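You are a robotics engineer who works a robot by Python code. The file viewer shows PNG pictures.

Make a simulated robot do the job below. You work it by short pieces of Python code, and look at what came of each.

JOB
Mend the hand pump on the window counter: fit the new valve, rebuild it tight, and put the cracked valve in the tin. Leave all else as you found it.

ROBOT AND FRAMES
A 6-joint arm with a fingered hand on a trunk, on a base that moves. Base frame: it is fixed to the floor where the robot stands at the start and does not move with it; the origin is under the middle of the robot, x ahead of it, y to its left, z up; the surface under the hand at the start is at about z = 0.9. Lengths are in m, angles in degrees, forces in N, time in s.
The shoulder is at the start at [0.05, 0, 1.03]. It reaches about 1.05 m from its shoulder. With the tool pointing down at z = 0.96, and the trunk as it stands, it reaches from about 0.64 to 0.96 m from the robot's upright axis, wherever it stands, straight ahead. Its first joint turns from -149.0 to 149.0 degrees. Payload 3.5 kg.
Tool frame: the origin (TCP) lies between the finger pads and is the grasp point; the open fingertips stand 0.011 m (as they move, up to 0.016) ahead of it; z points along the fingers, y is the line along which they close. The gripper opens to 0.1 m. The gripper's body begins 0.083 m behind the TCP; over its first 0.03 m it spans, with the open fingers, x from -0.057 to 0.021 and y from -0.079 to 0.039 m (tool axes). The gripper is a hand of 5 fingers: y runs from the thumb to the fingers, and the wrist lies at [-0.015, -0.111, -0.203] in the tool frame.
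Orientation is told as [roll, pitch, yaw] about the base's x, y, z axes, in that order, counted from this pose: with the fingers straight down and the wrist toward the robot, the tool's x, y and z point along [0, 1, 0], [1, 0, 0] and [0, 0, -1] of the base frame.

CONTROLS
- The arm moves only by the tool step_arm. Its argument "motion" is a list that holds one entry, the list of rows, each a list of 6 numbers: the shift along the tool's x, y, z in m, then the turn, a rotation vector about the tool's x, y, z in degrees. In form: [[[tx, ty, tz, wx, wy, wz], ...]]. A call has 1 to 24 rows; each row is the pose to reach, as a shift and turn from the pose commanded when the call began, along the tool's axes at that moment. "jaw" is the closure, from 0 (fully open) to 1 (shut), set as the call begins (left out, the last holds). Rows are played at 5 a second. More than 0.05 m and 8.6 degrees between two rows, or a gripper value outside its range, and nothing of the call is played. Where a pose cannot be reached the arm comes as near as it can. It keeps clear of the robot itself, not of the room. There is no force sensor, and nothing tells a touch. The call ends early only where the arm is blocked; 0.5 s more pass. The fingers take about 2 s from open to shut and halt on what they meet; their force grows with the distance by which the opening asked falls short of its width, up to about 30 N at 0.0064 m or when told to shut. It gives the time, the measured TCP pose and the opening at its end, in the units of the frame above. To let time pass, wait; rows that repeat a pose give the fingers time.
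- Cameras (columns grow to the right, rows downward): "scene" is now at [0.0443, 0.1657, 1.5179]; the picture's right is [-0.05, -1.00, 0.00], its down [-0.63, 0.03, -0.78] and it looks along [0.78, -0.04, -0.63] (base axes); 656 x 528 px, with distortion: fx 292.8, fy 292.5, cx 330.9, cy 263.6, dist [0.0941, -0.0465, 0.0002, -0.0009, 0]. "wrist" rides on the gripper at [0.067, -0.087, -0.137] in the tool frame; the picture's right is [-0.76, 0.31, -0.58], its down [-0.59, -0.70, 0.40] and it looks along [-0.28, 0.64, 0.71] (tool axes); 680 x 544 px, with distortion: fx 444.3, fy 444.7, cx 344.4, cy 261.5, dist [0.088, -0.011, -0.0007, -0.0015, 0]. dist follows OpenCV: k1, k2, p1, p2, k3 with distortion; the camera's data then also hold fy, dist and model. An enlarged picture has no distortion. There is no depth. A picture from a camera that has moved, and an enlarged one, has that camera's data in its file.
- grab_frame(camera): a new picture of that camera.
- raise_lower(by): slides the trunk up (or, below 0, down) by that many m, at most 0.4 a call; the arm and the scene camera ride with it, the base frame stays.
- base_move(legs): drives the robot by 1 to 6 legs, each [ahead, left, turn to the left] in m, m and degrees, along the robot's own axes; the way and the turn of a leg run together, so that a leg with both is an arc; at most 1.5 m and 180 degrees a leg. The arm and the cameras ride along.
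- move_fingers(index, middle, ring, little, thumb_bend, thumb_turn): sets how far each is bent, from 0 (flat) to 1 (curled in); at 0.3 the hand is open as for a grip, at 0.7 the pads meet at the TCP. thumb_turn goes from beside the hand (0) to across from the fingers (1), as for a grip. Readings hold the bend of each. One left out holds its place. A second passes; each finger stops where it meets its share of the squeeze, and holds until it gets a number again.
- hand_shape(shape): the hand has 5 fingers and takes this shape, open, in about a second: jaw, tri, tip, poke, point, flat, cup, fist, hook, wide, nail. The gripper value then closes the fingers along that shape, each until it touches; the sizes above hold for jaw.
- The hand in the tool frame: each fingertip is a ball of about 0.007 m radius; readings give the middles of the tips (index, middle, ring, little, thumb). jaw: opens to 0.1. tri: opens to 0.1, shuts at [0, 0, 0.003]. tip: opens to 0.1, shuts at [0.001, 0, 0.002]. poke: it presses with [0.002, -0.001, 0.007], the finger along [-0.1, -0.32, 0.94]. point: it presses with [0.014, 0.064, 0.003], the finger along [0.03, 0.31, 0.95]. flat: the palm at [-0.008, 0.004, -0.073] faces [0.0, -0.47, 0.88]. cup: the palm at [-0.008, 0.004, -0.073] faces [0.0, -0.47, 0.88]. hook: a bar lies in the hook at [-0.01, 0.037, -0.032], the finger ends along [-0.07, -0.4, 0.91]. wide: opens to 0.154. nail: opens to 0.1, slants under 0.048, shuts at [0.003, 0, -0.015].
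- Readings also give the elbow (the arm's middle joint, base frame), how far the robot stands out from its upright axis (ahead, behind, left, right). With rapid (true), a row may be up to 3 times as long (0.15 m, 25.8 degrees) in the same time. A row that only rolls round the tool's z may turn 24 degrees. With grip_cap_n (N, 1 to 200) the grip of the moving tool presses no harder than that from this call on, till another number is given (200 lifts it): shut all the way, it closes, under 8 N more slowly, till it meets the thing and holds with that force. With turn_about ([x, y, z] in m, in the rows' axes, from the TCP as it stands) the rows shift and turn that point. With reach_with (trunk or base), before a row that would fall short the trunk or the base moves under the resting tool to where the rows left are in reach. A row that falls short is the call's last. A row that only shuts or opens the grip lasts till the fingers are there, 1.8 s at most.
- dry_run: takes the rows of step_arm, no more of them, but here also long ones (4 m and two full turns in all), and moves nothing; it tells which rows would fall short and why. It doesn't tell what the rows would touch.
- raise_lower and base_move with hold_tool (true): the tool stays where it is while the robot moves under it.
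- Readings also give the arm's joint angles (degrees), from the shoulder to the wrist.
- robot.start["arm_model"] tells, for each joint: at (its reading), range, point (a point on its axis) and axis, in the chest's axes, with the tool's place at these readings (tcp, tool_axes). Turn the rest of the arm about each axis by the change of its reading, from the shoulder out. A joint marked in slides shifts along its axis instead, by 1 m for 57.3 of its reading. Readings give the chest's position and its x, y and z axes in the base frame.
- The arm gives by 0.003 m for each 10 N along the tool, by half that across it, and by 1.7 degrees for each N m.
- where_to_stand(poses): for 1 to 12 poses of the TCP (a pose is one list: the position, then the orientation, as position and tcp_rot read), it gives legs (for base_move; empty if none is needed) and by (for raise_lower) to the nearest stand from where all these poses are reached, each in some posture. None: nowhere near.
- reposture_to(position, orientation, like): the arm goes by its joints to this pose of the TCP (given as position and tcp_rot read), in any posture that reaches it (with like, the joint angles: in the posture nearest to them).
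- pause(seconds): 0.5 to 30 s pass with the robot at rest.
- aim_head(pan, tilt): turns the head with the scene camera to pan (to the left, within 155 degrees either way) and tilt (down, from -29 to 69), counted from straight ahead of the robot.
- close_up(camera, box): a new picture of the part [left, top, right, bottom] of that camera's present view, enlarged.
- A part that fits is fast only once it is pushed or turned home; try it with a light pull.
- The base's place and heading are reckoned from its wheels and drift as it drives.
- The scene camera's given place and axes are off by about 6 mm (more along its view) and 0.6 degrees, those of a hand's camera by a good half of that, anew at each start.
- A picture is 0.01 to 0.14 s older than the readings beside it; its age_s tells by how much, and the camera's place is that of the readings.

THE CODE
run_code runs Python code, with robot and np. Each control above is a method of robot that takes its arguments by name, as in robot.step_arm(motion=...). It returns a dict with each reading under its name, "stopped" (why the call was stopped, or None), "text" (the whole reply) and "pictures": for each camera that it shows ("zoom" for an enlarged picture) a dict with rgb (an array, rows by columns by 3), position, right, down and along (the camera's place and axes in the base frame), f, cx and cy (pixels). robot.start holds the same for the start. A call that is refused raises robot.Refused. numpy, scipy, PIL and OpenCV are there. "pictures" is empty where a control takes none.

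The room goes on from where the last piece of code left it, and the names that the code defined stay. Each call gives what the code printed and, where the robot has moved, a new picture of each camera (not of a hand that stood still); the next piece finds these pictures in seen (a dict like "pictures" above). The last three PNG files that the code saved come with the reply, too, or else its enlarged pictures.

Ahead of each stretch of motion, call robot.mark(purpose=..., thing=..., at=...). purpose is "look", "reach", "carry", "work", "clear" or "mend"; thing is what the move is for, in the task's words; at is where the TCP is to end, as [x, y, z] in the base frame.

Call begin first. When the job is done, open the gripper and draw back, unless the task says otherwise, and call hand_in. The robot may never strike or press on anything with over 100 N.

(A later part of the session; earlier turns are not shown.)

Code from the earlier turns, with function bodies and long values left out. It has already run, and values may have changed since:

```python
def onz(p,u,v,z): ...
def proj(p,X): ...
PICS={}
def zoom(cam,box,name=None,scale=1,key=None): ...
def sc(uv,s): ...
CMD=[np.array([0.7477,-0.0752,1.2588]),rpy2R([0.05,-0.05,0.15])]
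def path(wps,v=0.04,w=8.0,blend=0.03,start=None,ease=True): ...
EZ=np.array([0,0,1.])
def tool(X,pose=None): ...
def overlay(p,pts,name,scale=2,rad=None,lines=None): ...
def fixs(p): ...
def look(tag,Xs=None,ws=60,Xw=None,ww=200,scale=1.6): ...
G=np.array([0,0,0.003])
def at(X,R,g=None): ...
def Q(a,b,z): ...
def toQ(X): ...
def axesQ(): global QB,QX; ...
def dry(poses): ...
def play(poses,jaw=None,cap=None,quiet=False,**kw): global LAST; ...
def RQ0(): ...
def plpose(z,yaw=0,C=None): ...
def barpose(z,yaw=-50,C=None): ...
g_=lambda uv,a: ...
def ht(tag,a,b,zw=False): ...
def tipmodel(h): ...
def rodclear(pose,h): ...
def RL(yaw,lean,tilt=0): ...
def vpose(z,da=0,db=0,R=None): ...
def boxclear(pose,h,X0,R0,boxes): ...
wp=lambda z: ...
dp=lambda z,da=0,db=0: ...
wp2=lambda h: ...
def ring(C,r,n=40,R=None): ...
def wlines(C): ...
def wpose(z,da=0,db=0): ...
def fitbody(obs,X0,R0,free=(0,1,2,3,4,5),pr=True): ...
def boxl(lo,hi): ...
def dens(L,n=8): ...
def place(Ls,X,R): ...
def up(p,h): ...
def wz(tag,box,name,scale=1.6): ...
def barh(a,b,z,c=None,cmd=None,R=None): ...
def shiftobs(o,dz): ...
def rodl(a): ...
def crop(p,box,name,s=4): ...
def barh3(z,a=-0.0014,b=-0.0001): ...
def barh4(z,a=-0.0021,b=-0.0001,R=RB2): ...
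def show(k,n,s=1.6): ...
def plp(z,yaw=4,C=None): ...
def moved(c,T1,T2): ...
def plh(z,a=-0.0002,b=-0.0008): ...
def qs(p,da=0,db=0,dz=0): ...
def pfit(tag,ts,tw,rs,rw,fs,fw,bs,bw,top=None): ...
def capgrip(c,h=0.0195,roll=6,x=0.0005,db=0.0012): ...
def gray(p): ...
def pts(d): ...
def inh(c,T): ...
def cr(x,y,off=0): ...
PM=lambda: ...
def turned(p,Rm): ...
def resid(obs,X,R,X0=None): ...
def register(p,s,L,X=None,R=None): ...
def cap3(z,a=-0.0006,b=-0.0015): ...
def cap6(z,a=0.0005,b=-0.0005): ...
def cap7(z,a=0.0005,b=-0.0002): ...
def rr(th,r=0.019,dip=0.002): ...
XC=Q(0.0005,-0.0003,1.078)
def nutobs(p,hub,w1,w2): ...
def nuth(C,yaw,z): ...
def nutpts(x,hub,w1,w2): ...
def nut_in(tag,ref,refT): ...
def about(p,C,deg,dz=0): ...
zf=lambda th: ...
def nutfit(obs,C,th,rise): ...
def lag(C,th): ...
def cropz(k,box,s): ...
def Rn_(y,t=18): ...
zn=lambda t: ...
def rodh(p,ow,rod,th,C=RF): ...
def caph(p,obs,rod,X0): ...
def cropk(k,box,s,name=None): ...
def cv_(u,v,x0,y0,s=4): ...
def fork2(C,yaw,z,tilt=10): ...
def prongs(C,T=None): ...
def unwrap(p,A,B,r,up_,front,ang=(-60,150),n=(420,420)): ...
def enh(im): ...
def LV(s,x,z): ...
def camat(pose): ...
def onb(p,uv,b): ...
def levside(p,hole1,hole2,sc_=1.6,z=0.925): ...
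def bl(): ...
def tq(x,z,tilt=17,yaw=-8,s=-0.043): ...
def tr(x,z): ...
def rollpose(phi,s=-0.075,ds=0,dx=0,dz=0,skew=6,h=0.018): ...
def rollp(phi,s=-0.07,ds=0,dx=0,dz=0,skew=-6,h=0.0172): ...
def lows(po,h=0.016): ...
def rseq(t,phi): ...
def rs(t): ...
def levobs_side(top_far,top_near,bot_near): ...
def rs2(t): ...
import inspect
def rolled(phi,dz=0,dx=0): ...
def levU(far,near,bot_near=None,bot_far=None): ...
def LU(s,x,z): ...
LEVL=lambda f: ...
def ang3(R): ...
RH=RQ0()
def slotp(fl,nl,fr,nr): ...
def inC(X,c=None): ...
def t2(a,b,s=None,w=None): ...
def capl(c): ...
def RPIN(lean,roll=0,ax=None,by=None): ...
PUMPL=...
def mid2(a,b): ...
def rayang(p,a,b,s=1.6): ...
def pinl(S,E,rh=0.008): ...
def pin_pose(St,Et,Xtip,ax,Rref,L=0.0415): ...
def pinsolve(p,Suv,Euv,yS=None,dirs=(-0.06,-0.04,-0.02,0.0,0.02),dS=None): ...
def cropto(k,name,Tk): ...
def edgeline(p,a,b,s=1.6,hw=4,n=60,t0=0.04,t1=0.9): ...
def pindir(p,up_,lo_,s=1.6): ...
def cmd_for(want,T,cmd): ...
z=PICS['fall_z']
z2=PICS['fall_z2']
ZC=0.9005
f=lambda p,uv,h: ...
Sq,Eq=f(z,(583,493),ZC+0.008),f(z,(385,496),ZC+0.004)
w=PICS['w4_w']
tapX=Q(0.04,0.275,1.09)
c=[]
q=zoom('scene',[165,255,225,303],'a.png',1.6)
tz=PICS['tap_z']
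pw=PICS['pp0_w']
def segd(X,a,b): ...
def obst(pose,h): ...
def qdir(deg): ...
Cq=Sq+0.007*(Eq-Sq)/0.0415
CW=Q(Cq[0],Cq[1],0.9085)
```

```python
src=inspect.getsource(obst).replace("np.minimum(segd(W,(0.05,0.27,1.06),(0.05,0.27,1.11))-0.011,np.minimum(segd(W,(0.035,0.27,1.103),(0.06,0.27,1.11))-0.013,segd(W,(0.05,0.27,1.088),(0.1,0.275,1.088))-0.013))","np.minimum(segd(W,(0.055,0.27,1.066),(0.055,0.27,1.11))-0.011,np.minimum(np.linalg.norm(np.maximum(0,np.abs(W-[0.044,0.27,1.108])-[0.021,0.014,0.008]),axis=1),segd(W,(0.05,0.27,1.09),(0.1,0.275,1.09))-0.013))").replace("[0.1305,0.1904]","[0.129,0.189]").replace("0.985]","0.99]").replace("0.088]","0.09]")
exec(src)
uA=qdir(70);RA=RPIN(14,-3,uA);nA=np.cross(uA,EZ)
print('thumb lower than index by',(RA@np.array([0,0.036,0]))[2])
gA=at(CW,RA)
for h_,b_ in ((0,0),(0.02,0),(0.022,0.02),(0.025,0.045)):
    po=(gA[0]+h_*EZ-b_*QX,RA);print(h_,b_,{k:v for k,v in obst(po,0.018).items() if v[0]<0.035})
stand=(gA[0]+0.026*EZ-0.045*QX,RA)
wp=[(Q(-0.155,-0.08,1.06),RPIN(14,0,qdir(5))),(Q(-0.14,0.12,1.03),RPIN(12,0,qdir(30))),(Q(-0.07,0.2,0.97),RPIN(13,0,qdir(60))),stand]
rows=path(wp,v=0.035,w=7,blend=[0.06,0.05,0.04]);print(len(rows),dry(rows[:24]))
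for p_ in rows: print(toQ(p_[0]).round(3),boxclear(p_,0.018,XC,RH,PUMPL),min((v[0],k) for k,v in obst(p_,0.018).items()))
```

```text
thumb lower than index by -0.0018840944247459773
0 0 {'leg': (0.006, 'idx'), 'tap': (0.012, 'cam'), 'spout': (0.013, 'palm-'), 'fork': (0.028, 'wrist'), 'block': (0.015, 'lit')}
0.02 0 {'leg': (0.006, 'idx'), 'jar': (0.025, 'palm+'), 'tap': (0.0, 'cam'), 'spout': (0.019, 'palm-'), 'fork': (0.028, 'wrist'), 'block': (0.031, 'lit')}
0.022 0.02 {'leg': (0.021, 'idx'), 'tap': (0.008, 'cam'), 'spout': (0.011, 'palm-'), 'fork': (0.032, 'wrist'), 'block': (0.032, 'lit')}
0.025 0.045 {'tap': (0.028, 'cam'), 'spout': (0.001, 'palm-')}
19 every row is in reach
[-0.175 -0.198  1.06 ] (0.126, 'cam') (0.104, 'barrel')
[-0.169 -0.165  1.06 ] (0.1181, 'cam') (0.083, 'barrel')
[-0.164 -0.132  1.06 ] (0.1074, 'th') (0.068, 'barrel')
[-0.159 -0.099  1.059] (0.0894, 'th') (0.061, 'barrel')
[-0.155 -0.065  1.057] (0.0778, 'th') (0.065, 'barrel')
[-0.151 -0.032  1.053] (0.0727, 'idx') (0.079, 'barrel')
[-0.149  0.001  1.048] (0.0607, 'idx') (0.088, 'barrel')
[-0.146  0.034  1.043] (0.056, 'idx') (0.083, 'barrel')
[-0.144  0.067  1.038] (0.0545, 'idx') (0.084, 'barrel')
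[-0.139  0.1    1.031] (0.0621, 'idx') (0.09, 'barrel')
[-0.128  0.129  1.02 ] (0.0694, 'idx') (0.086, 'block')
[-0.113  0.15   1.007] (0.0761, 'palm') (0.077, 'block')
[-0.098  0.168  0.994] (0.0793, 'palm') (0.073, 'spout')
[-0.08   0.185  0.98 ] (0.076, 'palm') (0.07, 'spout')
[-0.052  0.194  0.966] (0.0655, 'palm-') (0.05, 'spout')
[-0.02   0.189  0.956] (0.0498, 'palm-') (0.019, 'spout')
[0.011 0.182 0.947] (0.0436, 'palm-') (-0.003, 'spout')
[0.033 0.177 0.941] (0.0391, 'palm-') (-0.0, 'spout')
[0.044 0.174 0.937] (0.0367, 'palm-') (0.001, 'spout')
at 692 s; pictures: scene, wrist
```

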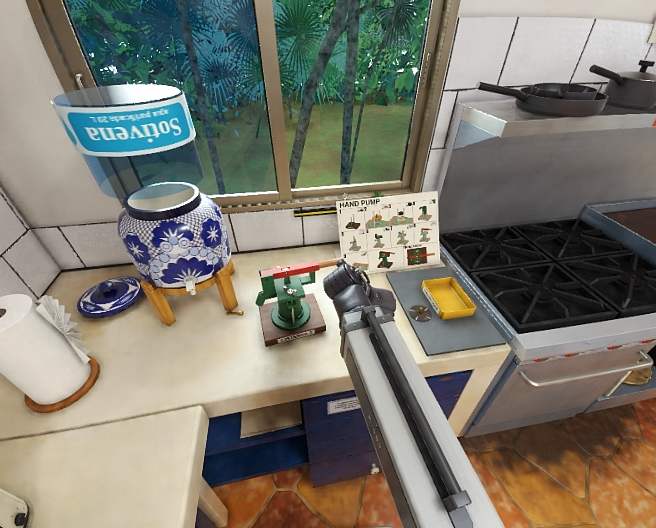

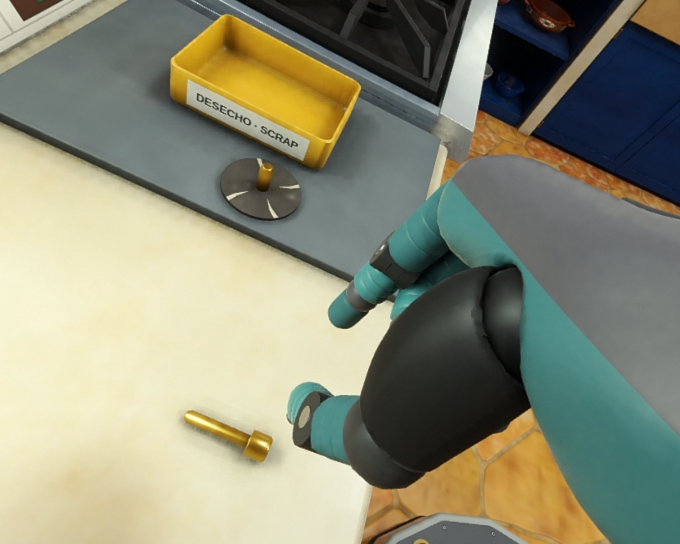

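```python
def minc(po,h=0.018): return min((v[0],k,v[1]) for k,v in obst(po,h).items())
best=[]
for ud in (66,68,70,72,74,77):
    for lean in (10,12,13,14,15,16,18):
        for roll in (2,4,6):
            po=at(CW,RPIN(lean,roll,qdir(ud)));best.append((minc(po),ud,lean,roll))
best.sort(reverse=True)
for b_ in best[:12]: print(b_)
uA=qdir(70);nA=np.cross(uA,EZ)
for back,h_,roll in ((0.0,0.0,4),(0.002,0.008,8),(0.006,0.013,12),(0.018,0.016,16),(0.035,0.018,18),(0.055,0.022,18),(0.08,0.03,18),(0.11,0.04,15)):
    bb=max((minc(at(CW-back*nA+db*uA+h_*EZ,RPIN(le,roll,uA))),le,db) for le in (6,8,10,12,14,16) for db in ((0,) if back<0.01 else (0,0.005,0.01)))
    po=at(CW-back*nA+bb[2]*uA+h_*EZ,RPIN(bb[1],roll,uA))
    print(back,h_,roll,bb,'idx',toQ(tool((0.001,0.018,0.004),po)).round(3),'th',toQ(tool((0,-0.019,0.003),po)).round(3),dry([po])[:30])
```

```text
((0.01, 'leg', 'idx'), 68, 16, 6)
((0.01, 'leg', 'idx'), 68, 16, 4)
((0.01, 'leg', 'idx'), 68, 15, 6)
((0.01, 'leg', 'idx'), 68, 15, 4)
((0.01, 'leg', 'idx'), 68, 14, 6)
((0.01, 'leg', 'idx'), 66, 18, 6)
((0.01, 'leg', 'idx'), 66, 16, 6)
((0.01, 'leg', 'idx'), 66, 16, 4)
((0.01, 'leg', 'idx'), 66, 16, 2)
((0.01, 'leg', 'idx'), 66, 15, 6)
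((0.01, 'leg', 'idx'), 66, 15, 4)
((0.01, 'leg', 'idx'), 66, 15, 2)
0.0 0.0 4 ((0.008, 'spout', 'palm-'), 16, 0) idx [0.107 0.17  0.909] th [0.072 0.181 0.907] every row is in reach
0.002 0.008 8 ((0.01, 'leg', 'idx'), 14, 0) idx [0.105 0.171 0.918] th [0.07  0.182 0.914] every row is in reach
0.006 0.013 12 ((0.012, 'leg', 'idx'), 14, 0) idx [0.101 0.172 0.925] th [0.066 0.183 0.918] every row is in reach
0.018 0.016 16 ((0.017, 'leg', 'idx'), 12, 0) idx [0.089 0.176 0.929] th [0.055 0.187 0.919] every row is in reach
0.035 0.018 18 ((0.027, 'leg', 'idx'), 6, 0) idx [0.073 0.182 0.931] th [0.04  0.193 0.921] every row is in reach
0.055 0.022 18 ((0.039, 'spout', 'palm-'), 6, 0.01) idx [0.058 0.198 0.935] th [0.024 0.209 0.925] every row is in reach
0.08 0.03 18 ((0.047, 'spout', 'palm-'), 6, 0.01) idx [0.034 0.207 0.943] th [0.001 0.218 0.933] every row is in reach
0.11 0.04 15 ((0.06, 'tap', 'palm+'), 6, 0.01) idx [0.007 0.217 0.952] th [-0.028  0.228  0.944] every row is in reach
at 692 s; pictures: scene, wrist
```

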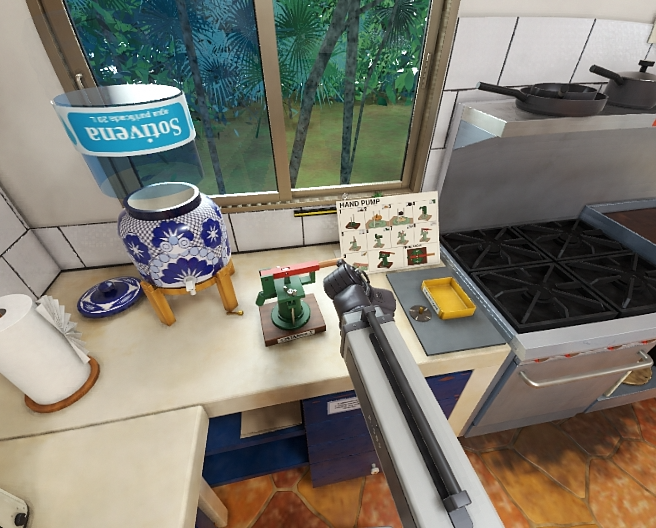

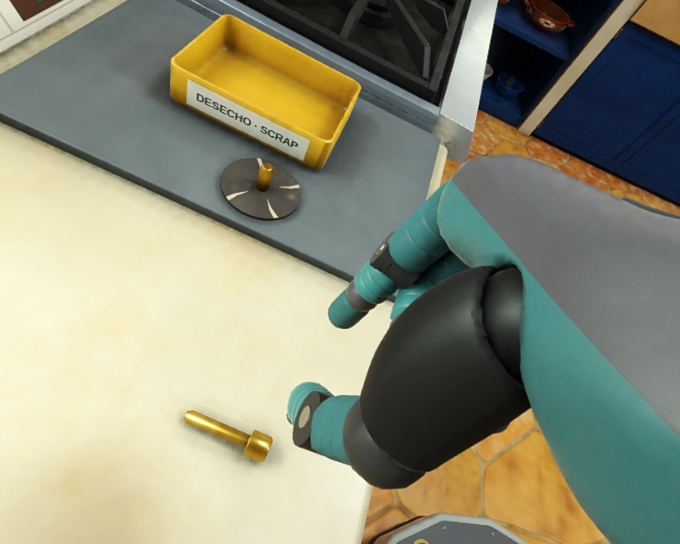

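```python
uA=qdir(68);nA=np.cross(uA,EZ)
def apA(back,h_,roll,le,db=0,C=None): return at((CW if C is None else C)-back*nA+db*uA+h_*EZ,RPIN(le,roll,uA))
stand=apA(0.033,0.018,15,10)
wp=[(Q(-0.155,-0.08,1.06),RPIN(14,0,qdir(5))),(Q(-0.13,0.12,1.02),RPIN(12,3,qdir(30))),apA(0.12,0.045,12,9,0.0),stand]
rows=path(wp,v=0.035,w=7,blend=[0.06,0.05,0.04]);print(len(rows),dry(rows[:24]))
print([minc(p_)[:2] for p_ in rows])
assert min(minc(p_)[0] for p_ in rows)>0.015
robot.mark(purpose='mend',thing='pivot pin',at=CW.tolist())
r=play(rows,jaw=0.78);print(r['fingertips'],r['joint angles'])
T=look('x1',Xs=Q(0.04,0.19,1.0),ws=150,Xw=CW+0.01*uA,ww=300)
```

```text
19 every row is in reach
[(0.104, 'barrel'), (0.082, 'barrel'), (0.067, 'barrel'), (0.061, 'barrel'), (0.065, 'barrel'), (0.08, 'barrel'), (0.083, 'barrel'), (0.077, 'barrel'), (0.079, 'barrel'), (0.085, 'barrel'), (0.075, 'block'), (0.068, 'spout'), (0.062, 'spout'), (0.063, 'spout'), (0.059, 'spout'), (0.044, 'spout'), (0.028, 'spout'), (0.025, 'spout'), (0.024, 'spout')]
t 695.7 pump [0.0526 0.1851 0.9305] rpy [9.8, -14.9, -7.3] err mm(pump axes) [-1.2 -0.4  1.1] rot err [-0.2  0.1 -0.2] gap 0.0204 stopped None
[[-0.0002, 0.0181, 0.0038], [-0.009, -0.0125, -0.0327], [-0.0231, -0.0178, -0.0404], [-0.033, -0.0159, -0.0488], [0.0001, -0.0187, 0.003]] [-39.7, 81.0, 0.0, 11.6, -43.7, -43.8, 71.2]
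est-cmd mm [-1.4 -0.5  1.3] deg [-0.17  0.18 -0.07] scene cam [0.0732 0.2785 1.6871]
at 696 s; pictures: scene, wrist, a.png, b.png
```

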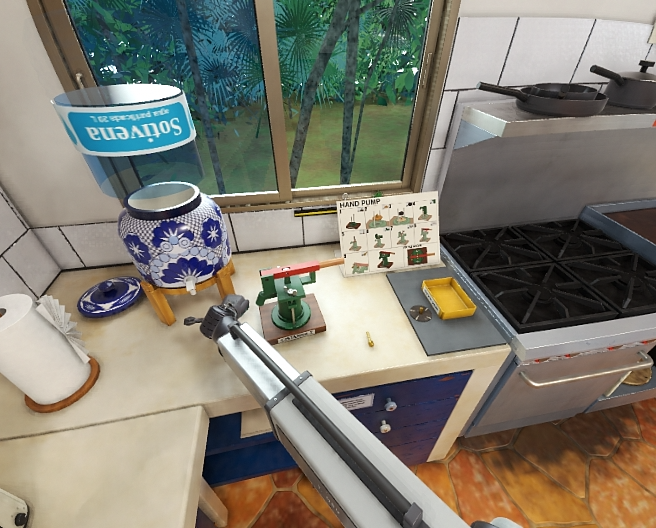

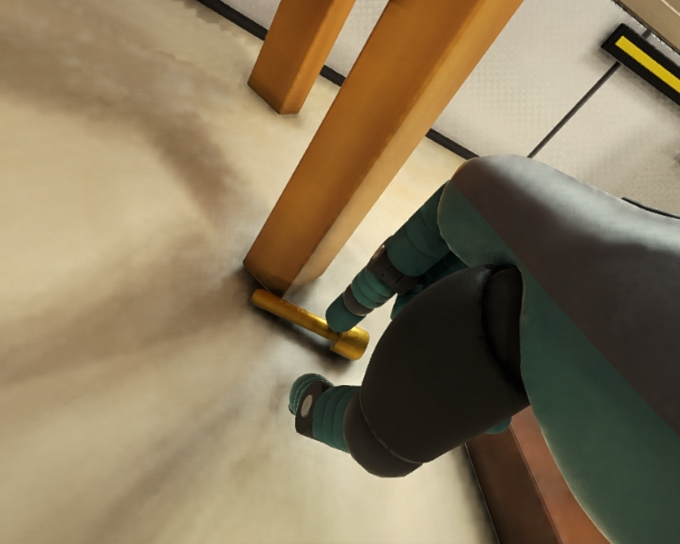

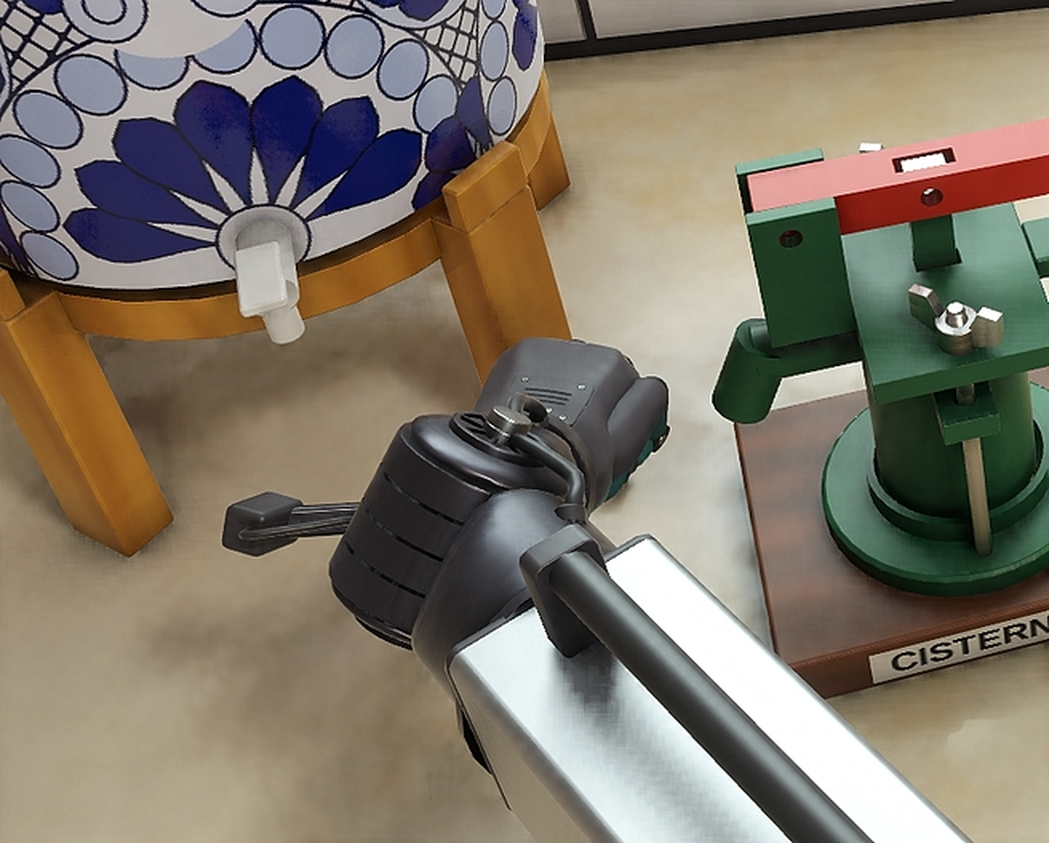

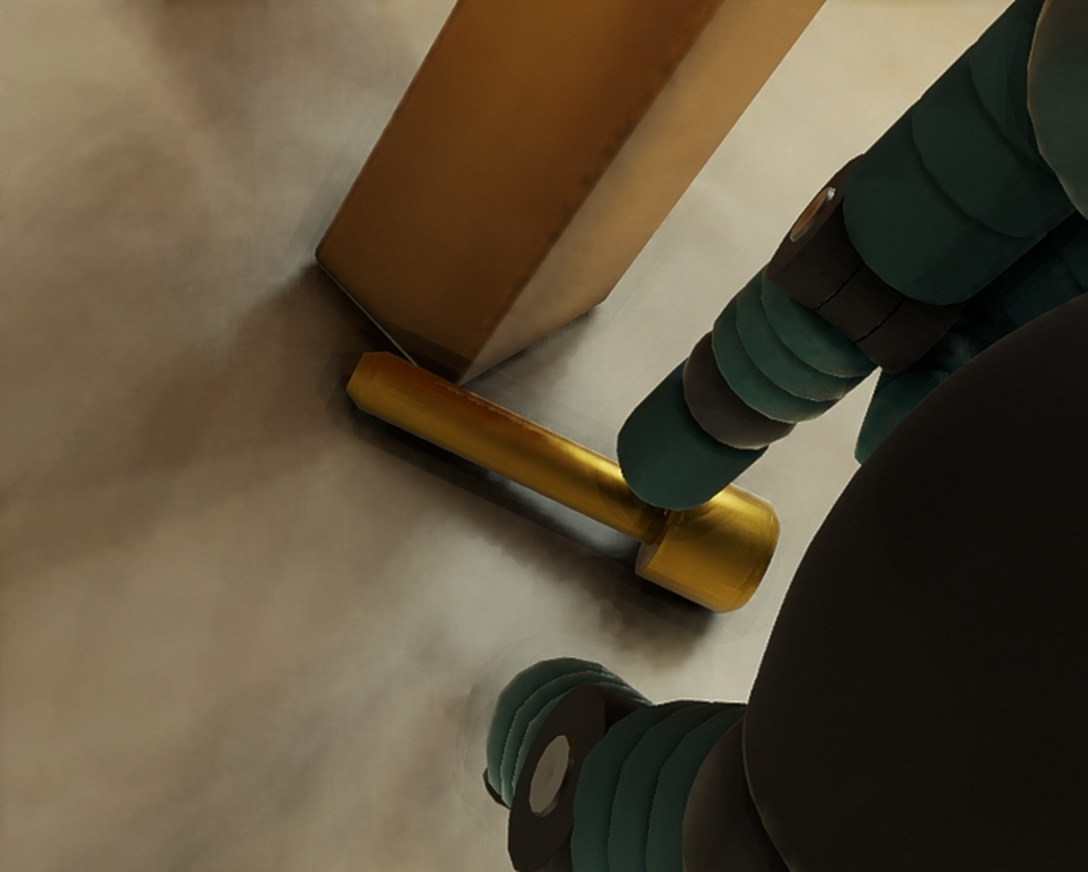

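```python
w=PICS['x1_wz']
for zc in (0.8995,0.9005,0.9015):
    S_,E_=f(w,(663.4,517.6),zc+0.008),f(w,(371.5,380.5),zc+0.004);print(zc,S_,E_,np.linalg.norm(E_-S_).round(4),np.degrees(np.arctan2(*(E_-S_)[[1,0]])).round(1),[f(w,uv,zc)[:2] for uv in [(316,258),(461,385),(606,299)]])
print(t2((583,493),(663.4,517.6),z,w),t2((385,496),(371.5,380.5),z,w),t2((577,353),(606,299),z,w),t2((348,433),(316,258),z,w))
```

```text
0.8995 [0.0858 0.1663 0.9075] [0.101  0.2053 0.9035] 0.042 68.7 [array([0.1248, 0.2114]), array([0.108 , 0.1904]), array([0.1335, 0.1643])]
0.9005 [0.085  0.167  0.9085] [0.1001 0.2057 0.9045] 0.0417 68.7 [array([0.1237, 0.2118]), array([0.107 , 0.1909]), array([0.1324, 0.165 ])]
0.9015 [0.0841 0.1677 0.9095] [0.0991 0.2062 0.9055] 0.0415 68.7 [array([0.1227, 0.2122]), array([0.1061, 0.1915]), array([0.1313, 0.1657])]
(array([0.0839, 0.1682, 0.9107]), 0.0006) (array([0.0995, 0.2062, 0.9063]), 0.0009) (array([0.1301, 0.1668, 0.9036]), 0.0008) (array([0.122 , 0.2128, 0.9034]), 0.001)
at 696 s; pictures: none, as the robot has not moved
```

```python
uA=qdir(68.5);nA=np.cross(uA,EZ)
SA=Q(0.0848,0.1672,0.9088);CW=SA+0.0077*uA-0.0003*EZ
off=w['T'][0]-w['cmd'][0];Cc=CW-0.5*off+0.0005*EZ
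wp=[apA(0.017,0.016,13,12,C=Cc),apA(0.004,0.013,9,14,C=Cc),apA(0.0005,0.006,5.5,15,C=Cc),apA(0,0,3,15,C=Cc)]
rows=path(wp,v=0.007,w=2.5,blend=0.003)
print([minc(p_)[:2] for p_ in rows])
r=play(rows);print(r['fingertips'])
T=look('x2',Xs=Q(0.04,0.19,1.0),ws=150,Xw=CW+0.01*uA,ww=260)
for t in r['fingertips'][:1]+r['fingertips'][4:]: X=T[0]+T[1]@np.array(t)-SA;print((X@uA).round(4),(X@nA).round(4),X[2].round(4))
overlay(PICS['x2_wz'],[],'b.png',1.6,lines=pinl(SA,SA+0.0415*uA-0.004*EZ))
```

```text
[(0.023, 'leg'), (0.02, 'leg'), (0.017, 'leg'), (0.014, 'leg'), (0.012, 'leg'), (0.011, 'leg'), (0.011, 'leg'), (0.01, 'leg')]
t 697.7 pump [0.0828 0.1754 0.9143] rpy [15.0, -3.1, -6.8] err mm(pump axes) [-2.4 -1.2  3.1] rot err [-0.  -0.1 -0.1] gap 0.0219 stopped None
[[-0.0002, 0.0181, 0.0038], [-0.009, -0.0125, -0.0327], [-0.0231, -0.0178, -0.0404], [-0.033, -0.0159, -0.0488], [0.0008, -0.0181, 0.0027]]
est-cmd mm [-2.1 -2.   1.8] deg [ 0.03 -0.07 -0.07] scene cam [0.0725 0.278  1.6872]
0.0057 0.0171 0.0015
0.0064 -0.0191 0.0009
at 698 s; pictures: scene, wrist, a.png, b.png
```

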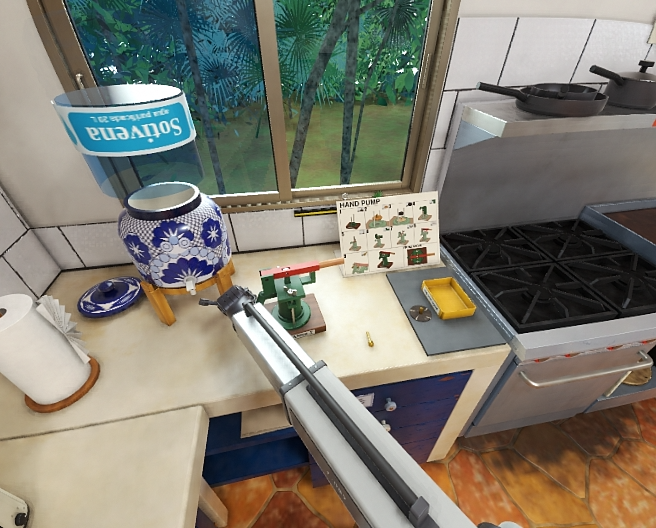

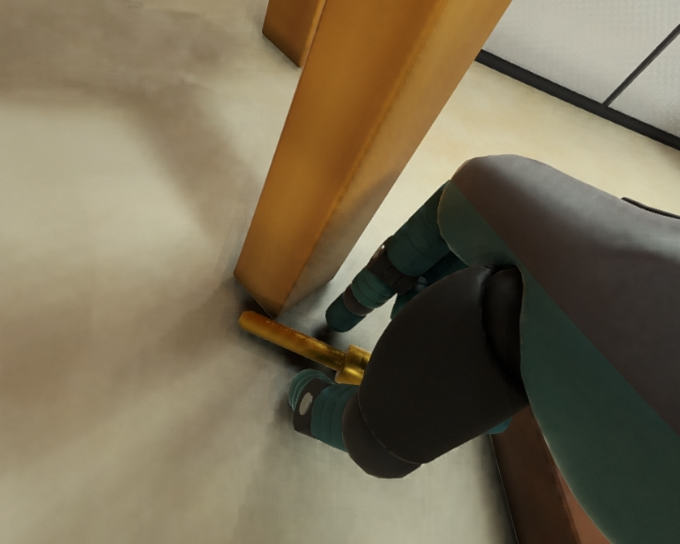

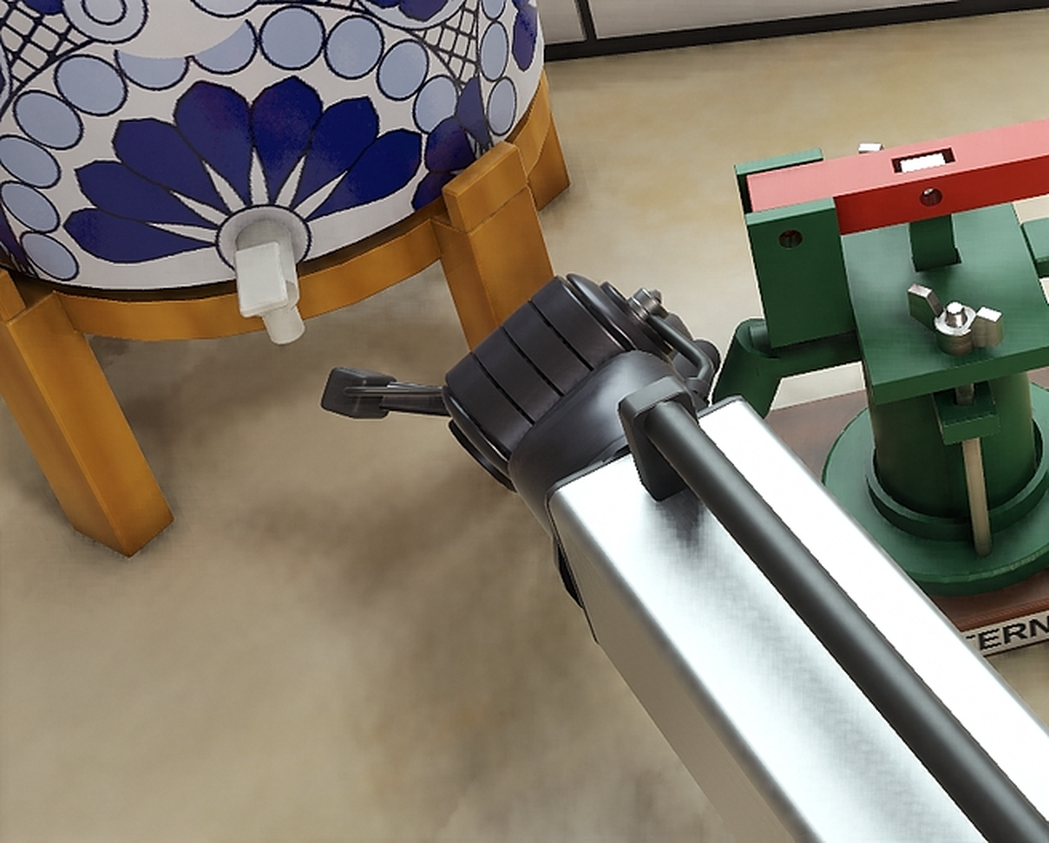

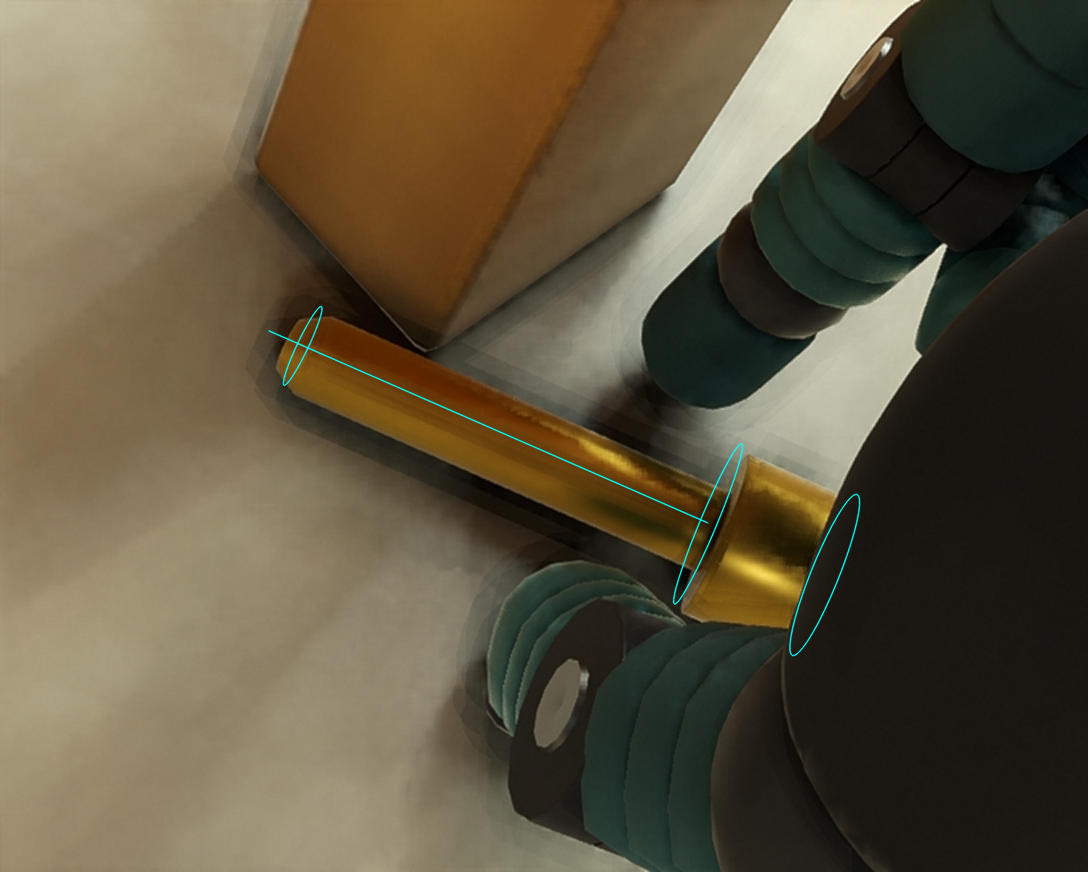

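```python
g2=(CMD[0]+0.0006*uA+0.0003*nA+0.0005*EZ,CMD[1])
r=play([g2]*8,jaw=1.0,cap=10);print(r['bend'],r['fingertips'])
T=look('x3',Xw=CW+0.01*uA,ww=260)
for t in r['fingertips'][:1]+r['fingertips'][4:]: X=T[0]+T[1]@np.array(t)-SA;print((X@uA).round(4),(X@nA).round(4),X[2].round(4))
```

```text
t 700.8 pump [0.0844 0.1775 0.9124] rpy [15.0, -3.1, -6.8] err mm(pump axes) [-1.3  0.4  0.7] rot err [-0.  -0.1 -0.1] gap 0.0017 stopped None
[0.67, 0.94, 1.0, 1.0, 0.7, 1.0] [[0.0017, 0.0119, 0.0024], [-0.0089, -0.0128, -0.0371], [-0.023, -0.0205, -0.0527], [-0.0319, -0.0176, -0.0612], [0.0013, -0.0051, 0.0034]]
est-cmd mm [-1.  -0.6  0.8] deg [-0.02 -0.13 -0.1 ] scene cam [0.0728 0.2781 1.6872]
0.0093 0.0119 0.0025
0.0092 -0.005 0.0005
at 701 s; pictures: scene, wrist, b.png
```

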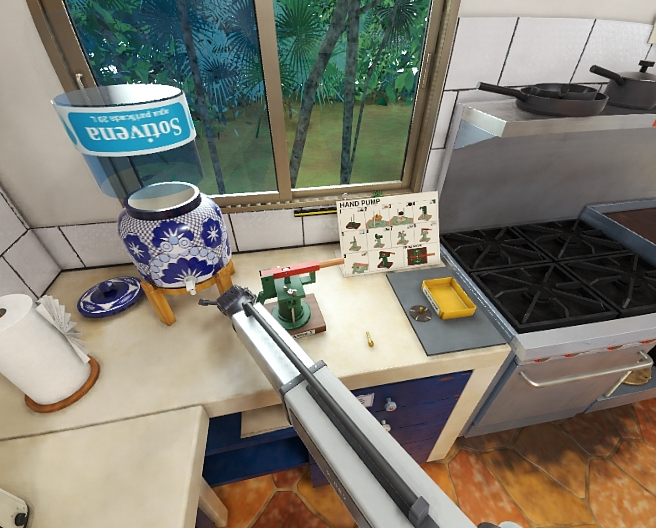

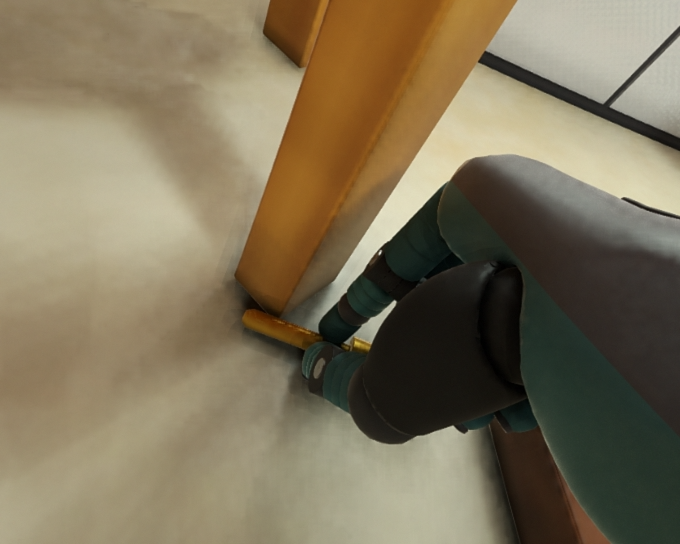

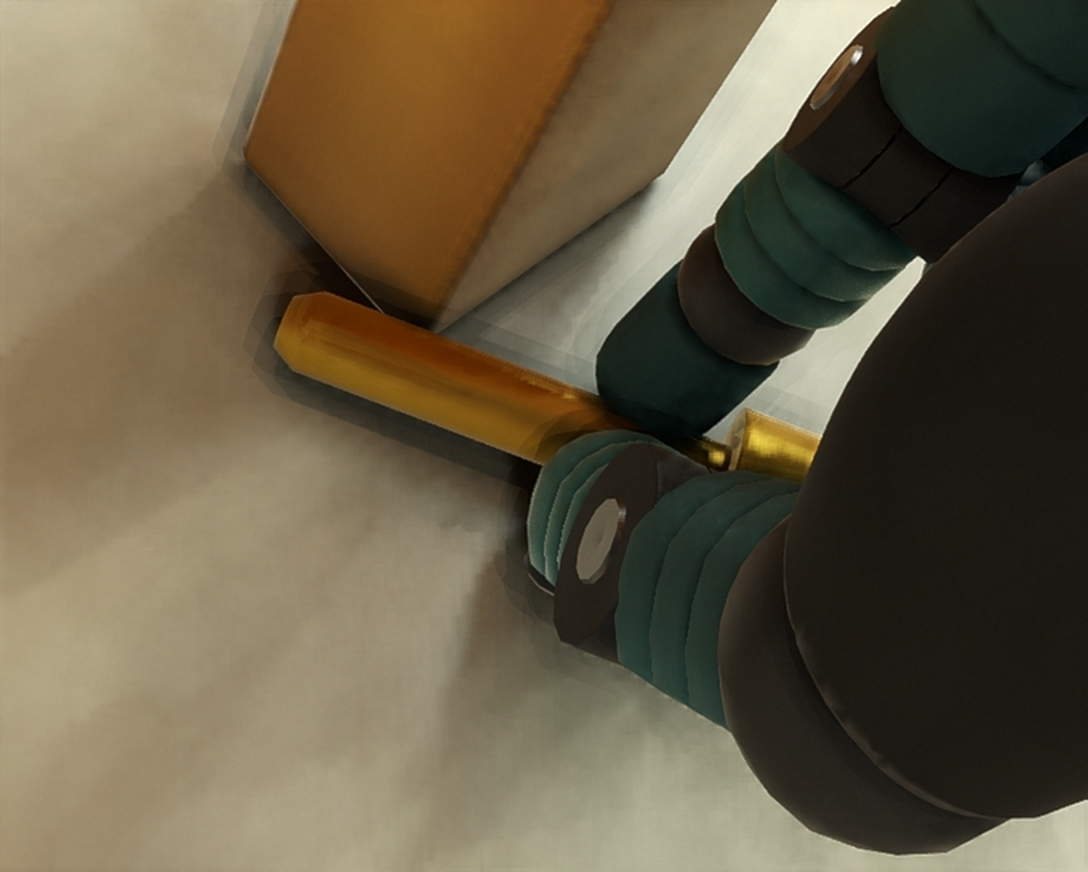

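```python
p0=(CMD[0].copy(),CMD[1].copy())
robot.mark(purpose='carry',thing='pivot pin',at=Q(-0.06,0.059,1.125).tolist())
Rb2=RPIN(14,6,uA)
r=play(path([(p0[0]-0.006*nA+0.008*EZ,Rb2)],v=0.003,w=1.5));print(r['bend'],r['fingertips'])
T=look('x4',Xw=tool((0.012,0,0.005)),ww=260)
```

```text
t 702.3 pump [0.0802 0.1786 0.9193] rpy [14.1, -5.8, -6.7] err mm(pump axes) [ 0.4  0.1 -0.4] rot err [ 0.1  0.2 -0. ] gap 0.0 stopped None
[0.71, 0.97, 1.0, 1.0, 0.7, 1.0] [[0.0022, 0.0072, 0.0023], [-0.0091, -0.0126, -0.0422], [-0.0233, -0.0192, -0.0523], [-0.0315, -0.0177, -0.0601], [0.002, -0.0016, 0.0017]]
est-cmd mm [-0.4 -0.8 -0.9] deg [ 0.12  0.16 -0.03] scene cam [0.0732 0.2784 1.6871]
at 702 s; pictures: scene, wrist, b.png
```

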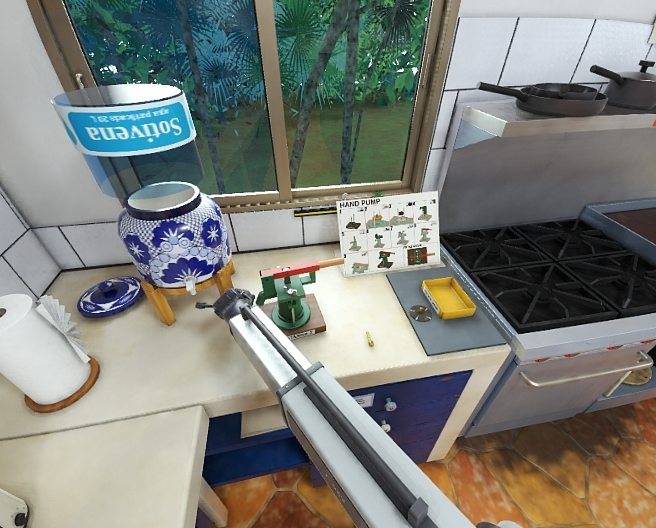

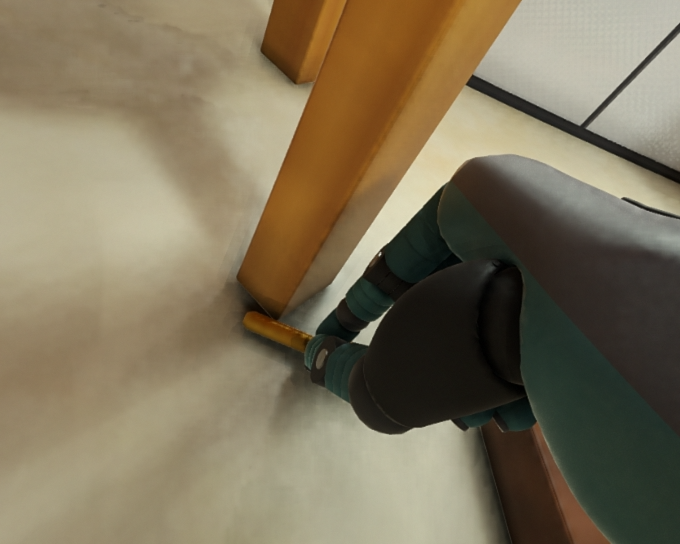

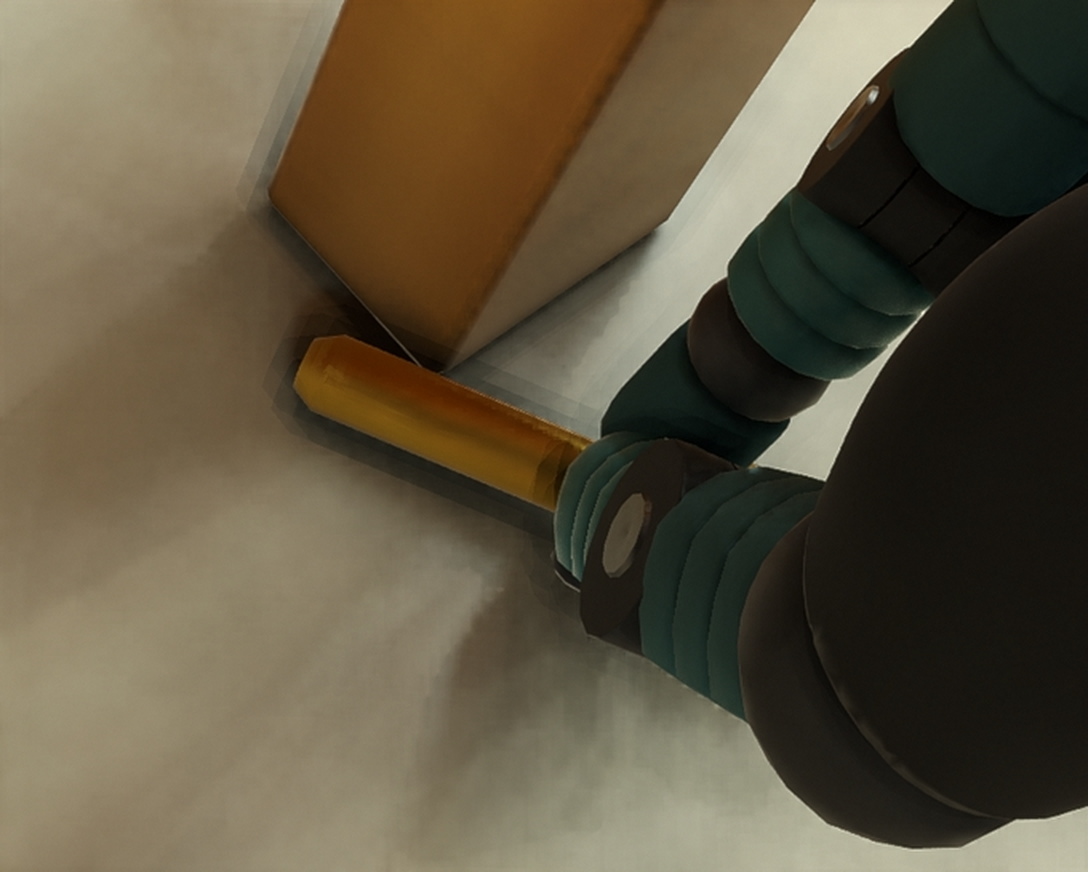

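```python
Rg=RPIN(15,1,uA)
Cg=tool(G,p0)-0.0035*EZ-0.0006*uA+0.0005*nA
gA=at(Cg,Rg)
print(minc(gA),minc(up(gA,0.006)))
robot.mark(purpose='mend',thing='pivot pin',at=gA[0].tolist())
p1=up(CMD,0.001)
rows=[p1,(p1[0]+0.002*nA,p1[1])]+path([(gA[0]+0.007*EZ,RPIN(15,4,uA)),gA],v=0.004,w=1.5,blend=0.002,start=(p1[0]+0.002*nA,p1[1]))
r=play(rows,jaw=0.78);print(r['fingertips'])
T=look('x5',Xw=CW+0.01*uA,ww=260)
for t in r['fingertips'][:1]+r['fingertips'][4:]: X=T[0]+T[1]@np.array(t)-SA;print((X@uA).round(4),(X@nA).round(4),X[2].round(4))
```

```text
(0.009, 'leg', 'idx') (0.009, 'leg', 'idx')
t 704.4 pump [0.0855 0.1767 0.912 ] rpy [15.1, -0.9, -6.7] err mm(pump axes) [-0.6  0.4  3.8] rot err [ 0.1  0.1 -0. ] gap 0.0223 stopped None
[[0.0003, 0.0181, 0.0035], [-0.009, -0.0122, -0.0334], [-0.0233, -0.0166, -0.0416], [-0.0334, -0.0166, -0.0485], [0.0002, -0.0176, 0.0025]]
est-cmd mm [-0.8 -0.1  3.6] deg [ 0.13  0.04 -0.  ] scene cam [0.0718 0.2774 1.6873]
0.0083 0.0187 -0.0
0.0079 -0.017 0.0003
at 704 s; pictures: scene, wrist, b.png
```

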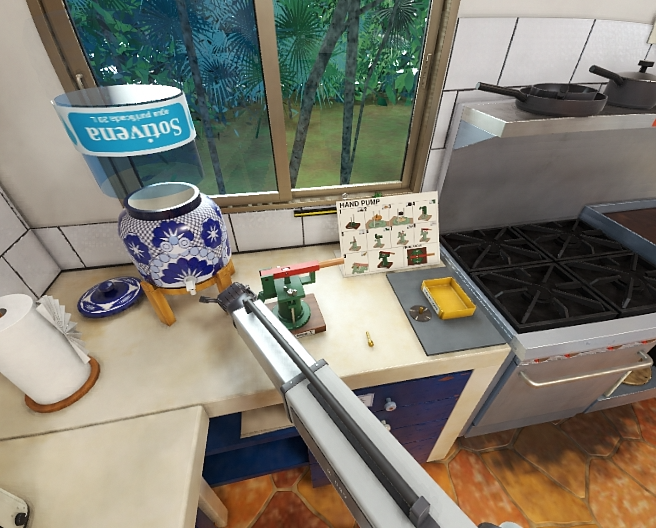

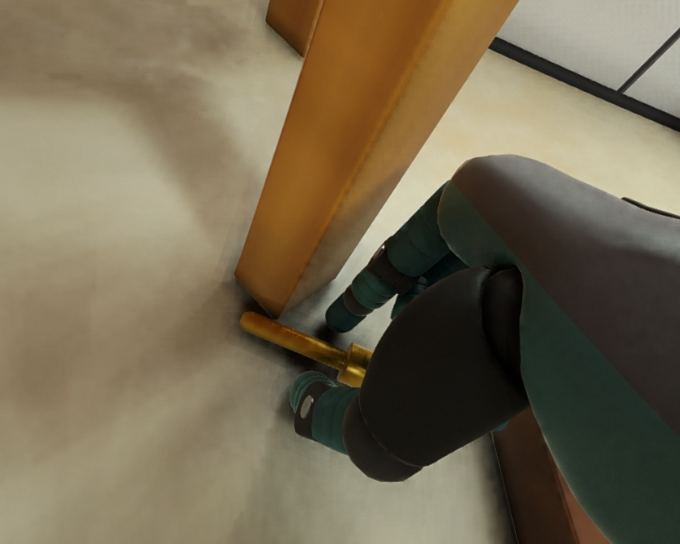

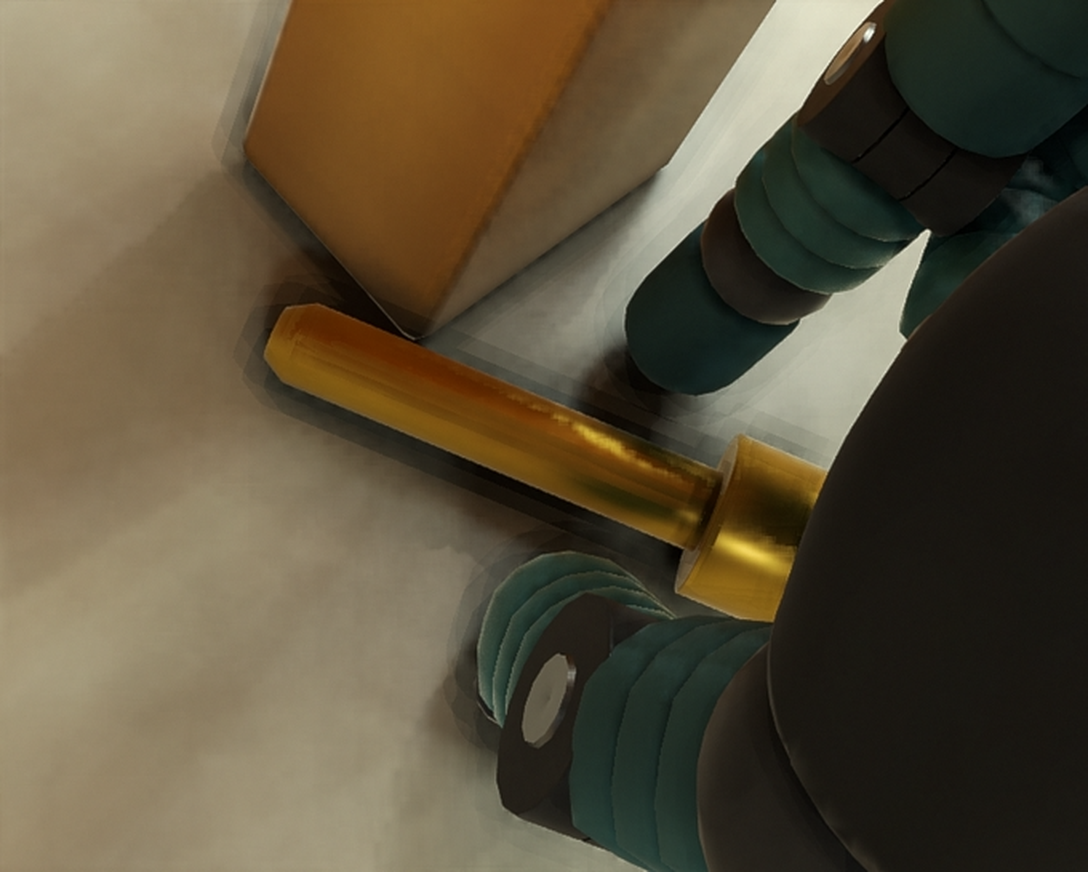

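```python
w=PICS['x5_wz'];T=w['T']
S_=onz(w,*sc(mid2((739,435),(675,590)),1.6),0.9082);E_=onz(w,*sc(mid2((318,304),(284,381)),1.6),0.9042)
print(toQ(S_),toQ(E_),np.linalg.norm(E_-S_))
uA=(E_-S_)*[1,1,0];uA/=np.linalg.norm(uA);nA=np.cross(uA,EZ);print(np.degrees(np.arctan2(uA@QB,uA@QX)))
CH=S_-0.0042*uA;CH[2]=0.9088
for le in (7,9,10,11,12,13):
    for ro in (1,3):
        po=at(CH,RPIN(le,ro,uA));print(le,ro,{k:v[0] for k,v in obst(po,0.02).items() if v[0]<0.03})
```

```text
[0.0862 0.1674 0.9082] [0.1004 0.2058 0.9042] 0.041152431401752974
69.72031985823081
7 1 {'leg': 0.013, 'tap': 0.014, 'spout': 0.016, 'block': 0.017}
7 3 {'leg': 0.014, 'tap': 0.018, 'spout': 0.015, 'block': 0.018}
9 1 {'leg': 0.016, 'tap': 0.018, 'spout': 0.011, 'block': 0.015}
9 3 {'leg': 0.016, 'tap': 0.022, 'spout': 0.01, 'block': 0.015}
10 1 {'leg': 0.016, 'tap': 0.019, 'spout': 0.009, 'block': 0.014}
10 3 {'leg': 0.017, 'tap': 0.023, 'spout': 0.008, 'block': 0.014}
11 1 {'leg': 0.017, 'tap': 0.02, 'spout': 0.007, 'block': 0.013}
11 3 {'leg': 0.017, 'tap': 0.024, 'spout': 0.006, 'block': 0.013}
12 1 {'leg': 0.017, 'tap': 0.021, 'spout': 0.004, 'block': 0.011}
12 3 {'leg': 0.018, 'tap': 0.025, 'spout': 0.004, 'block': 0.012}
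13 1 {'leg': 0.018, 'tap': 0.022, 'spout': 0.002, 'fork': 0.028, 'block': 0.01}
13 3 {'leg': 0.018, 'tap': 0.026, 'spout': 0.002, 'block': 0.011}
at 704 s; pictures: none, as the robot has not moved
```

```python
Rg=RPIN(9,0.5,uA)
gA=at(CH-0.0008*EZ+0.0003*nA,Rg)
rows=path([(CMD[0]+0.006*EZ-0.002*uA,CMD[1]),(gA[0]+0.003*EZ,Rg),gA],v=0.004,w=2,blend=0.002)
print([minc(p_,0.02)[:2] for p_ in rows])
r=play(rows,jaw=0.73);print(r['fingertips'])
T=look('x6',Xw=CW+0.005*uA,ww=260)
for t in r['fingertips'][:1]+r['fingertips'][4:]: X=T[0]+T[1]@np.array(t)-S_;print((X@uA).round(4),(X@nA).round(4),X[2].round(4))
overlay(PICS['x6_wz'],[],'b.png',1.6,lines=pinl(S_,E_))
```

```text
[(0.01, 'leg'), (0.009, 'spout'), (0.01, 'spout'), (0.01, 'spout'), (0.011, 'spout'), (0.011, 'spout'), (0.011, 'spout')]
t 706.3 pump [0.0824 0.1656 0.9128] rpy [9.0, -0.1, -5.5] err mm(pump axes) [-1.4  0.4  1.8] rot err [ 0.   0.4 -0.1] gap 0.0251 stopped None
[[0.0, 0.0206, 0.0036], [-0.009, -0.0122, -0.0334], [-0.0233, -0.0166, -0.0416], [-0.0334, -0.0166, -0.0485], [0.0003, -0.0228, 0.0029]]
est-cmd mm [-1.7 -0.3  1.9] deg [ 0.12  0.36 -0.03] scene cam [0.0724 0.278  1.6873]
-0.0047 0.0193 0.0011
-0.0045 -0.0241 0.0018
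at 706 s; pictures: scene, wrist, b.png
```

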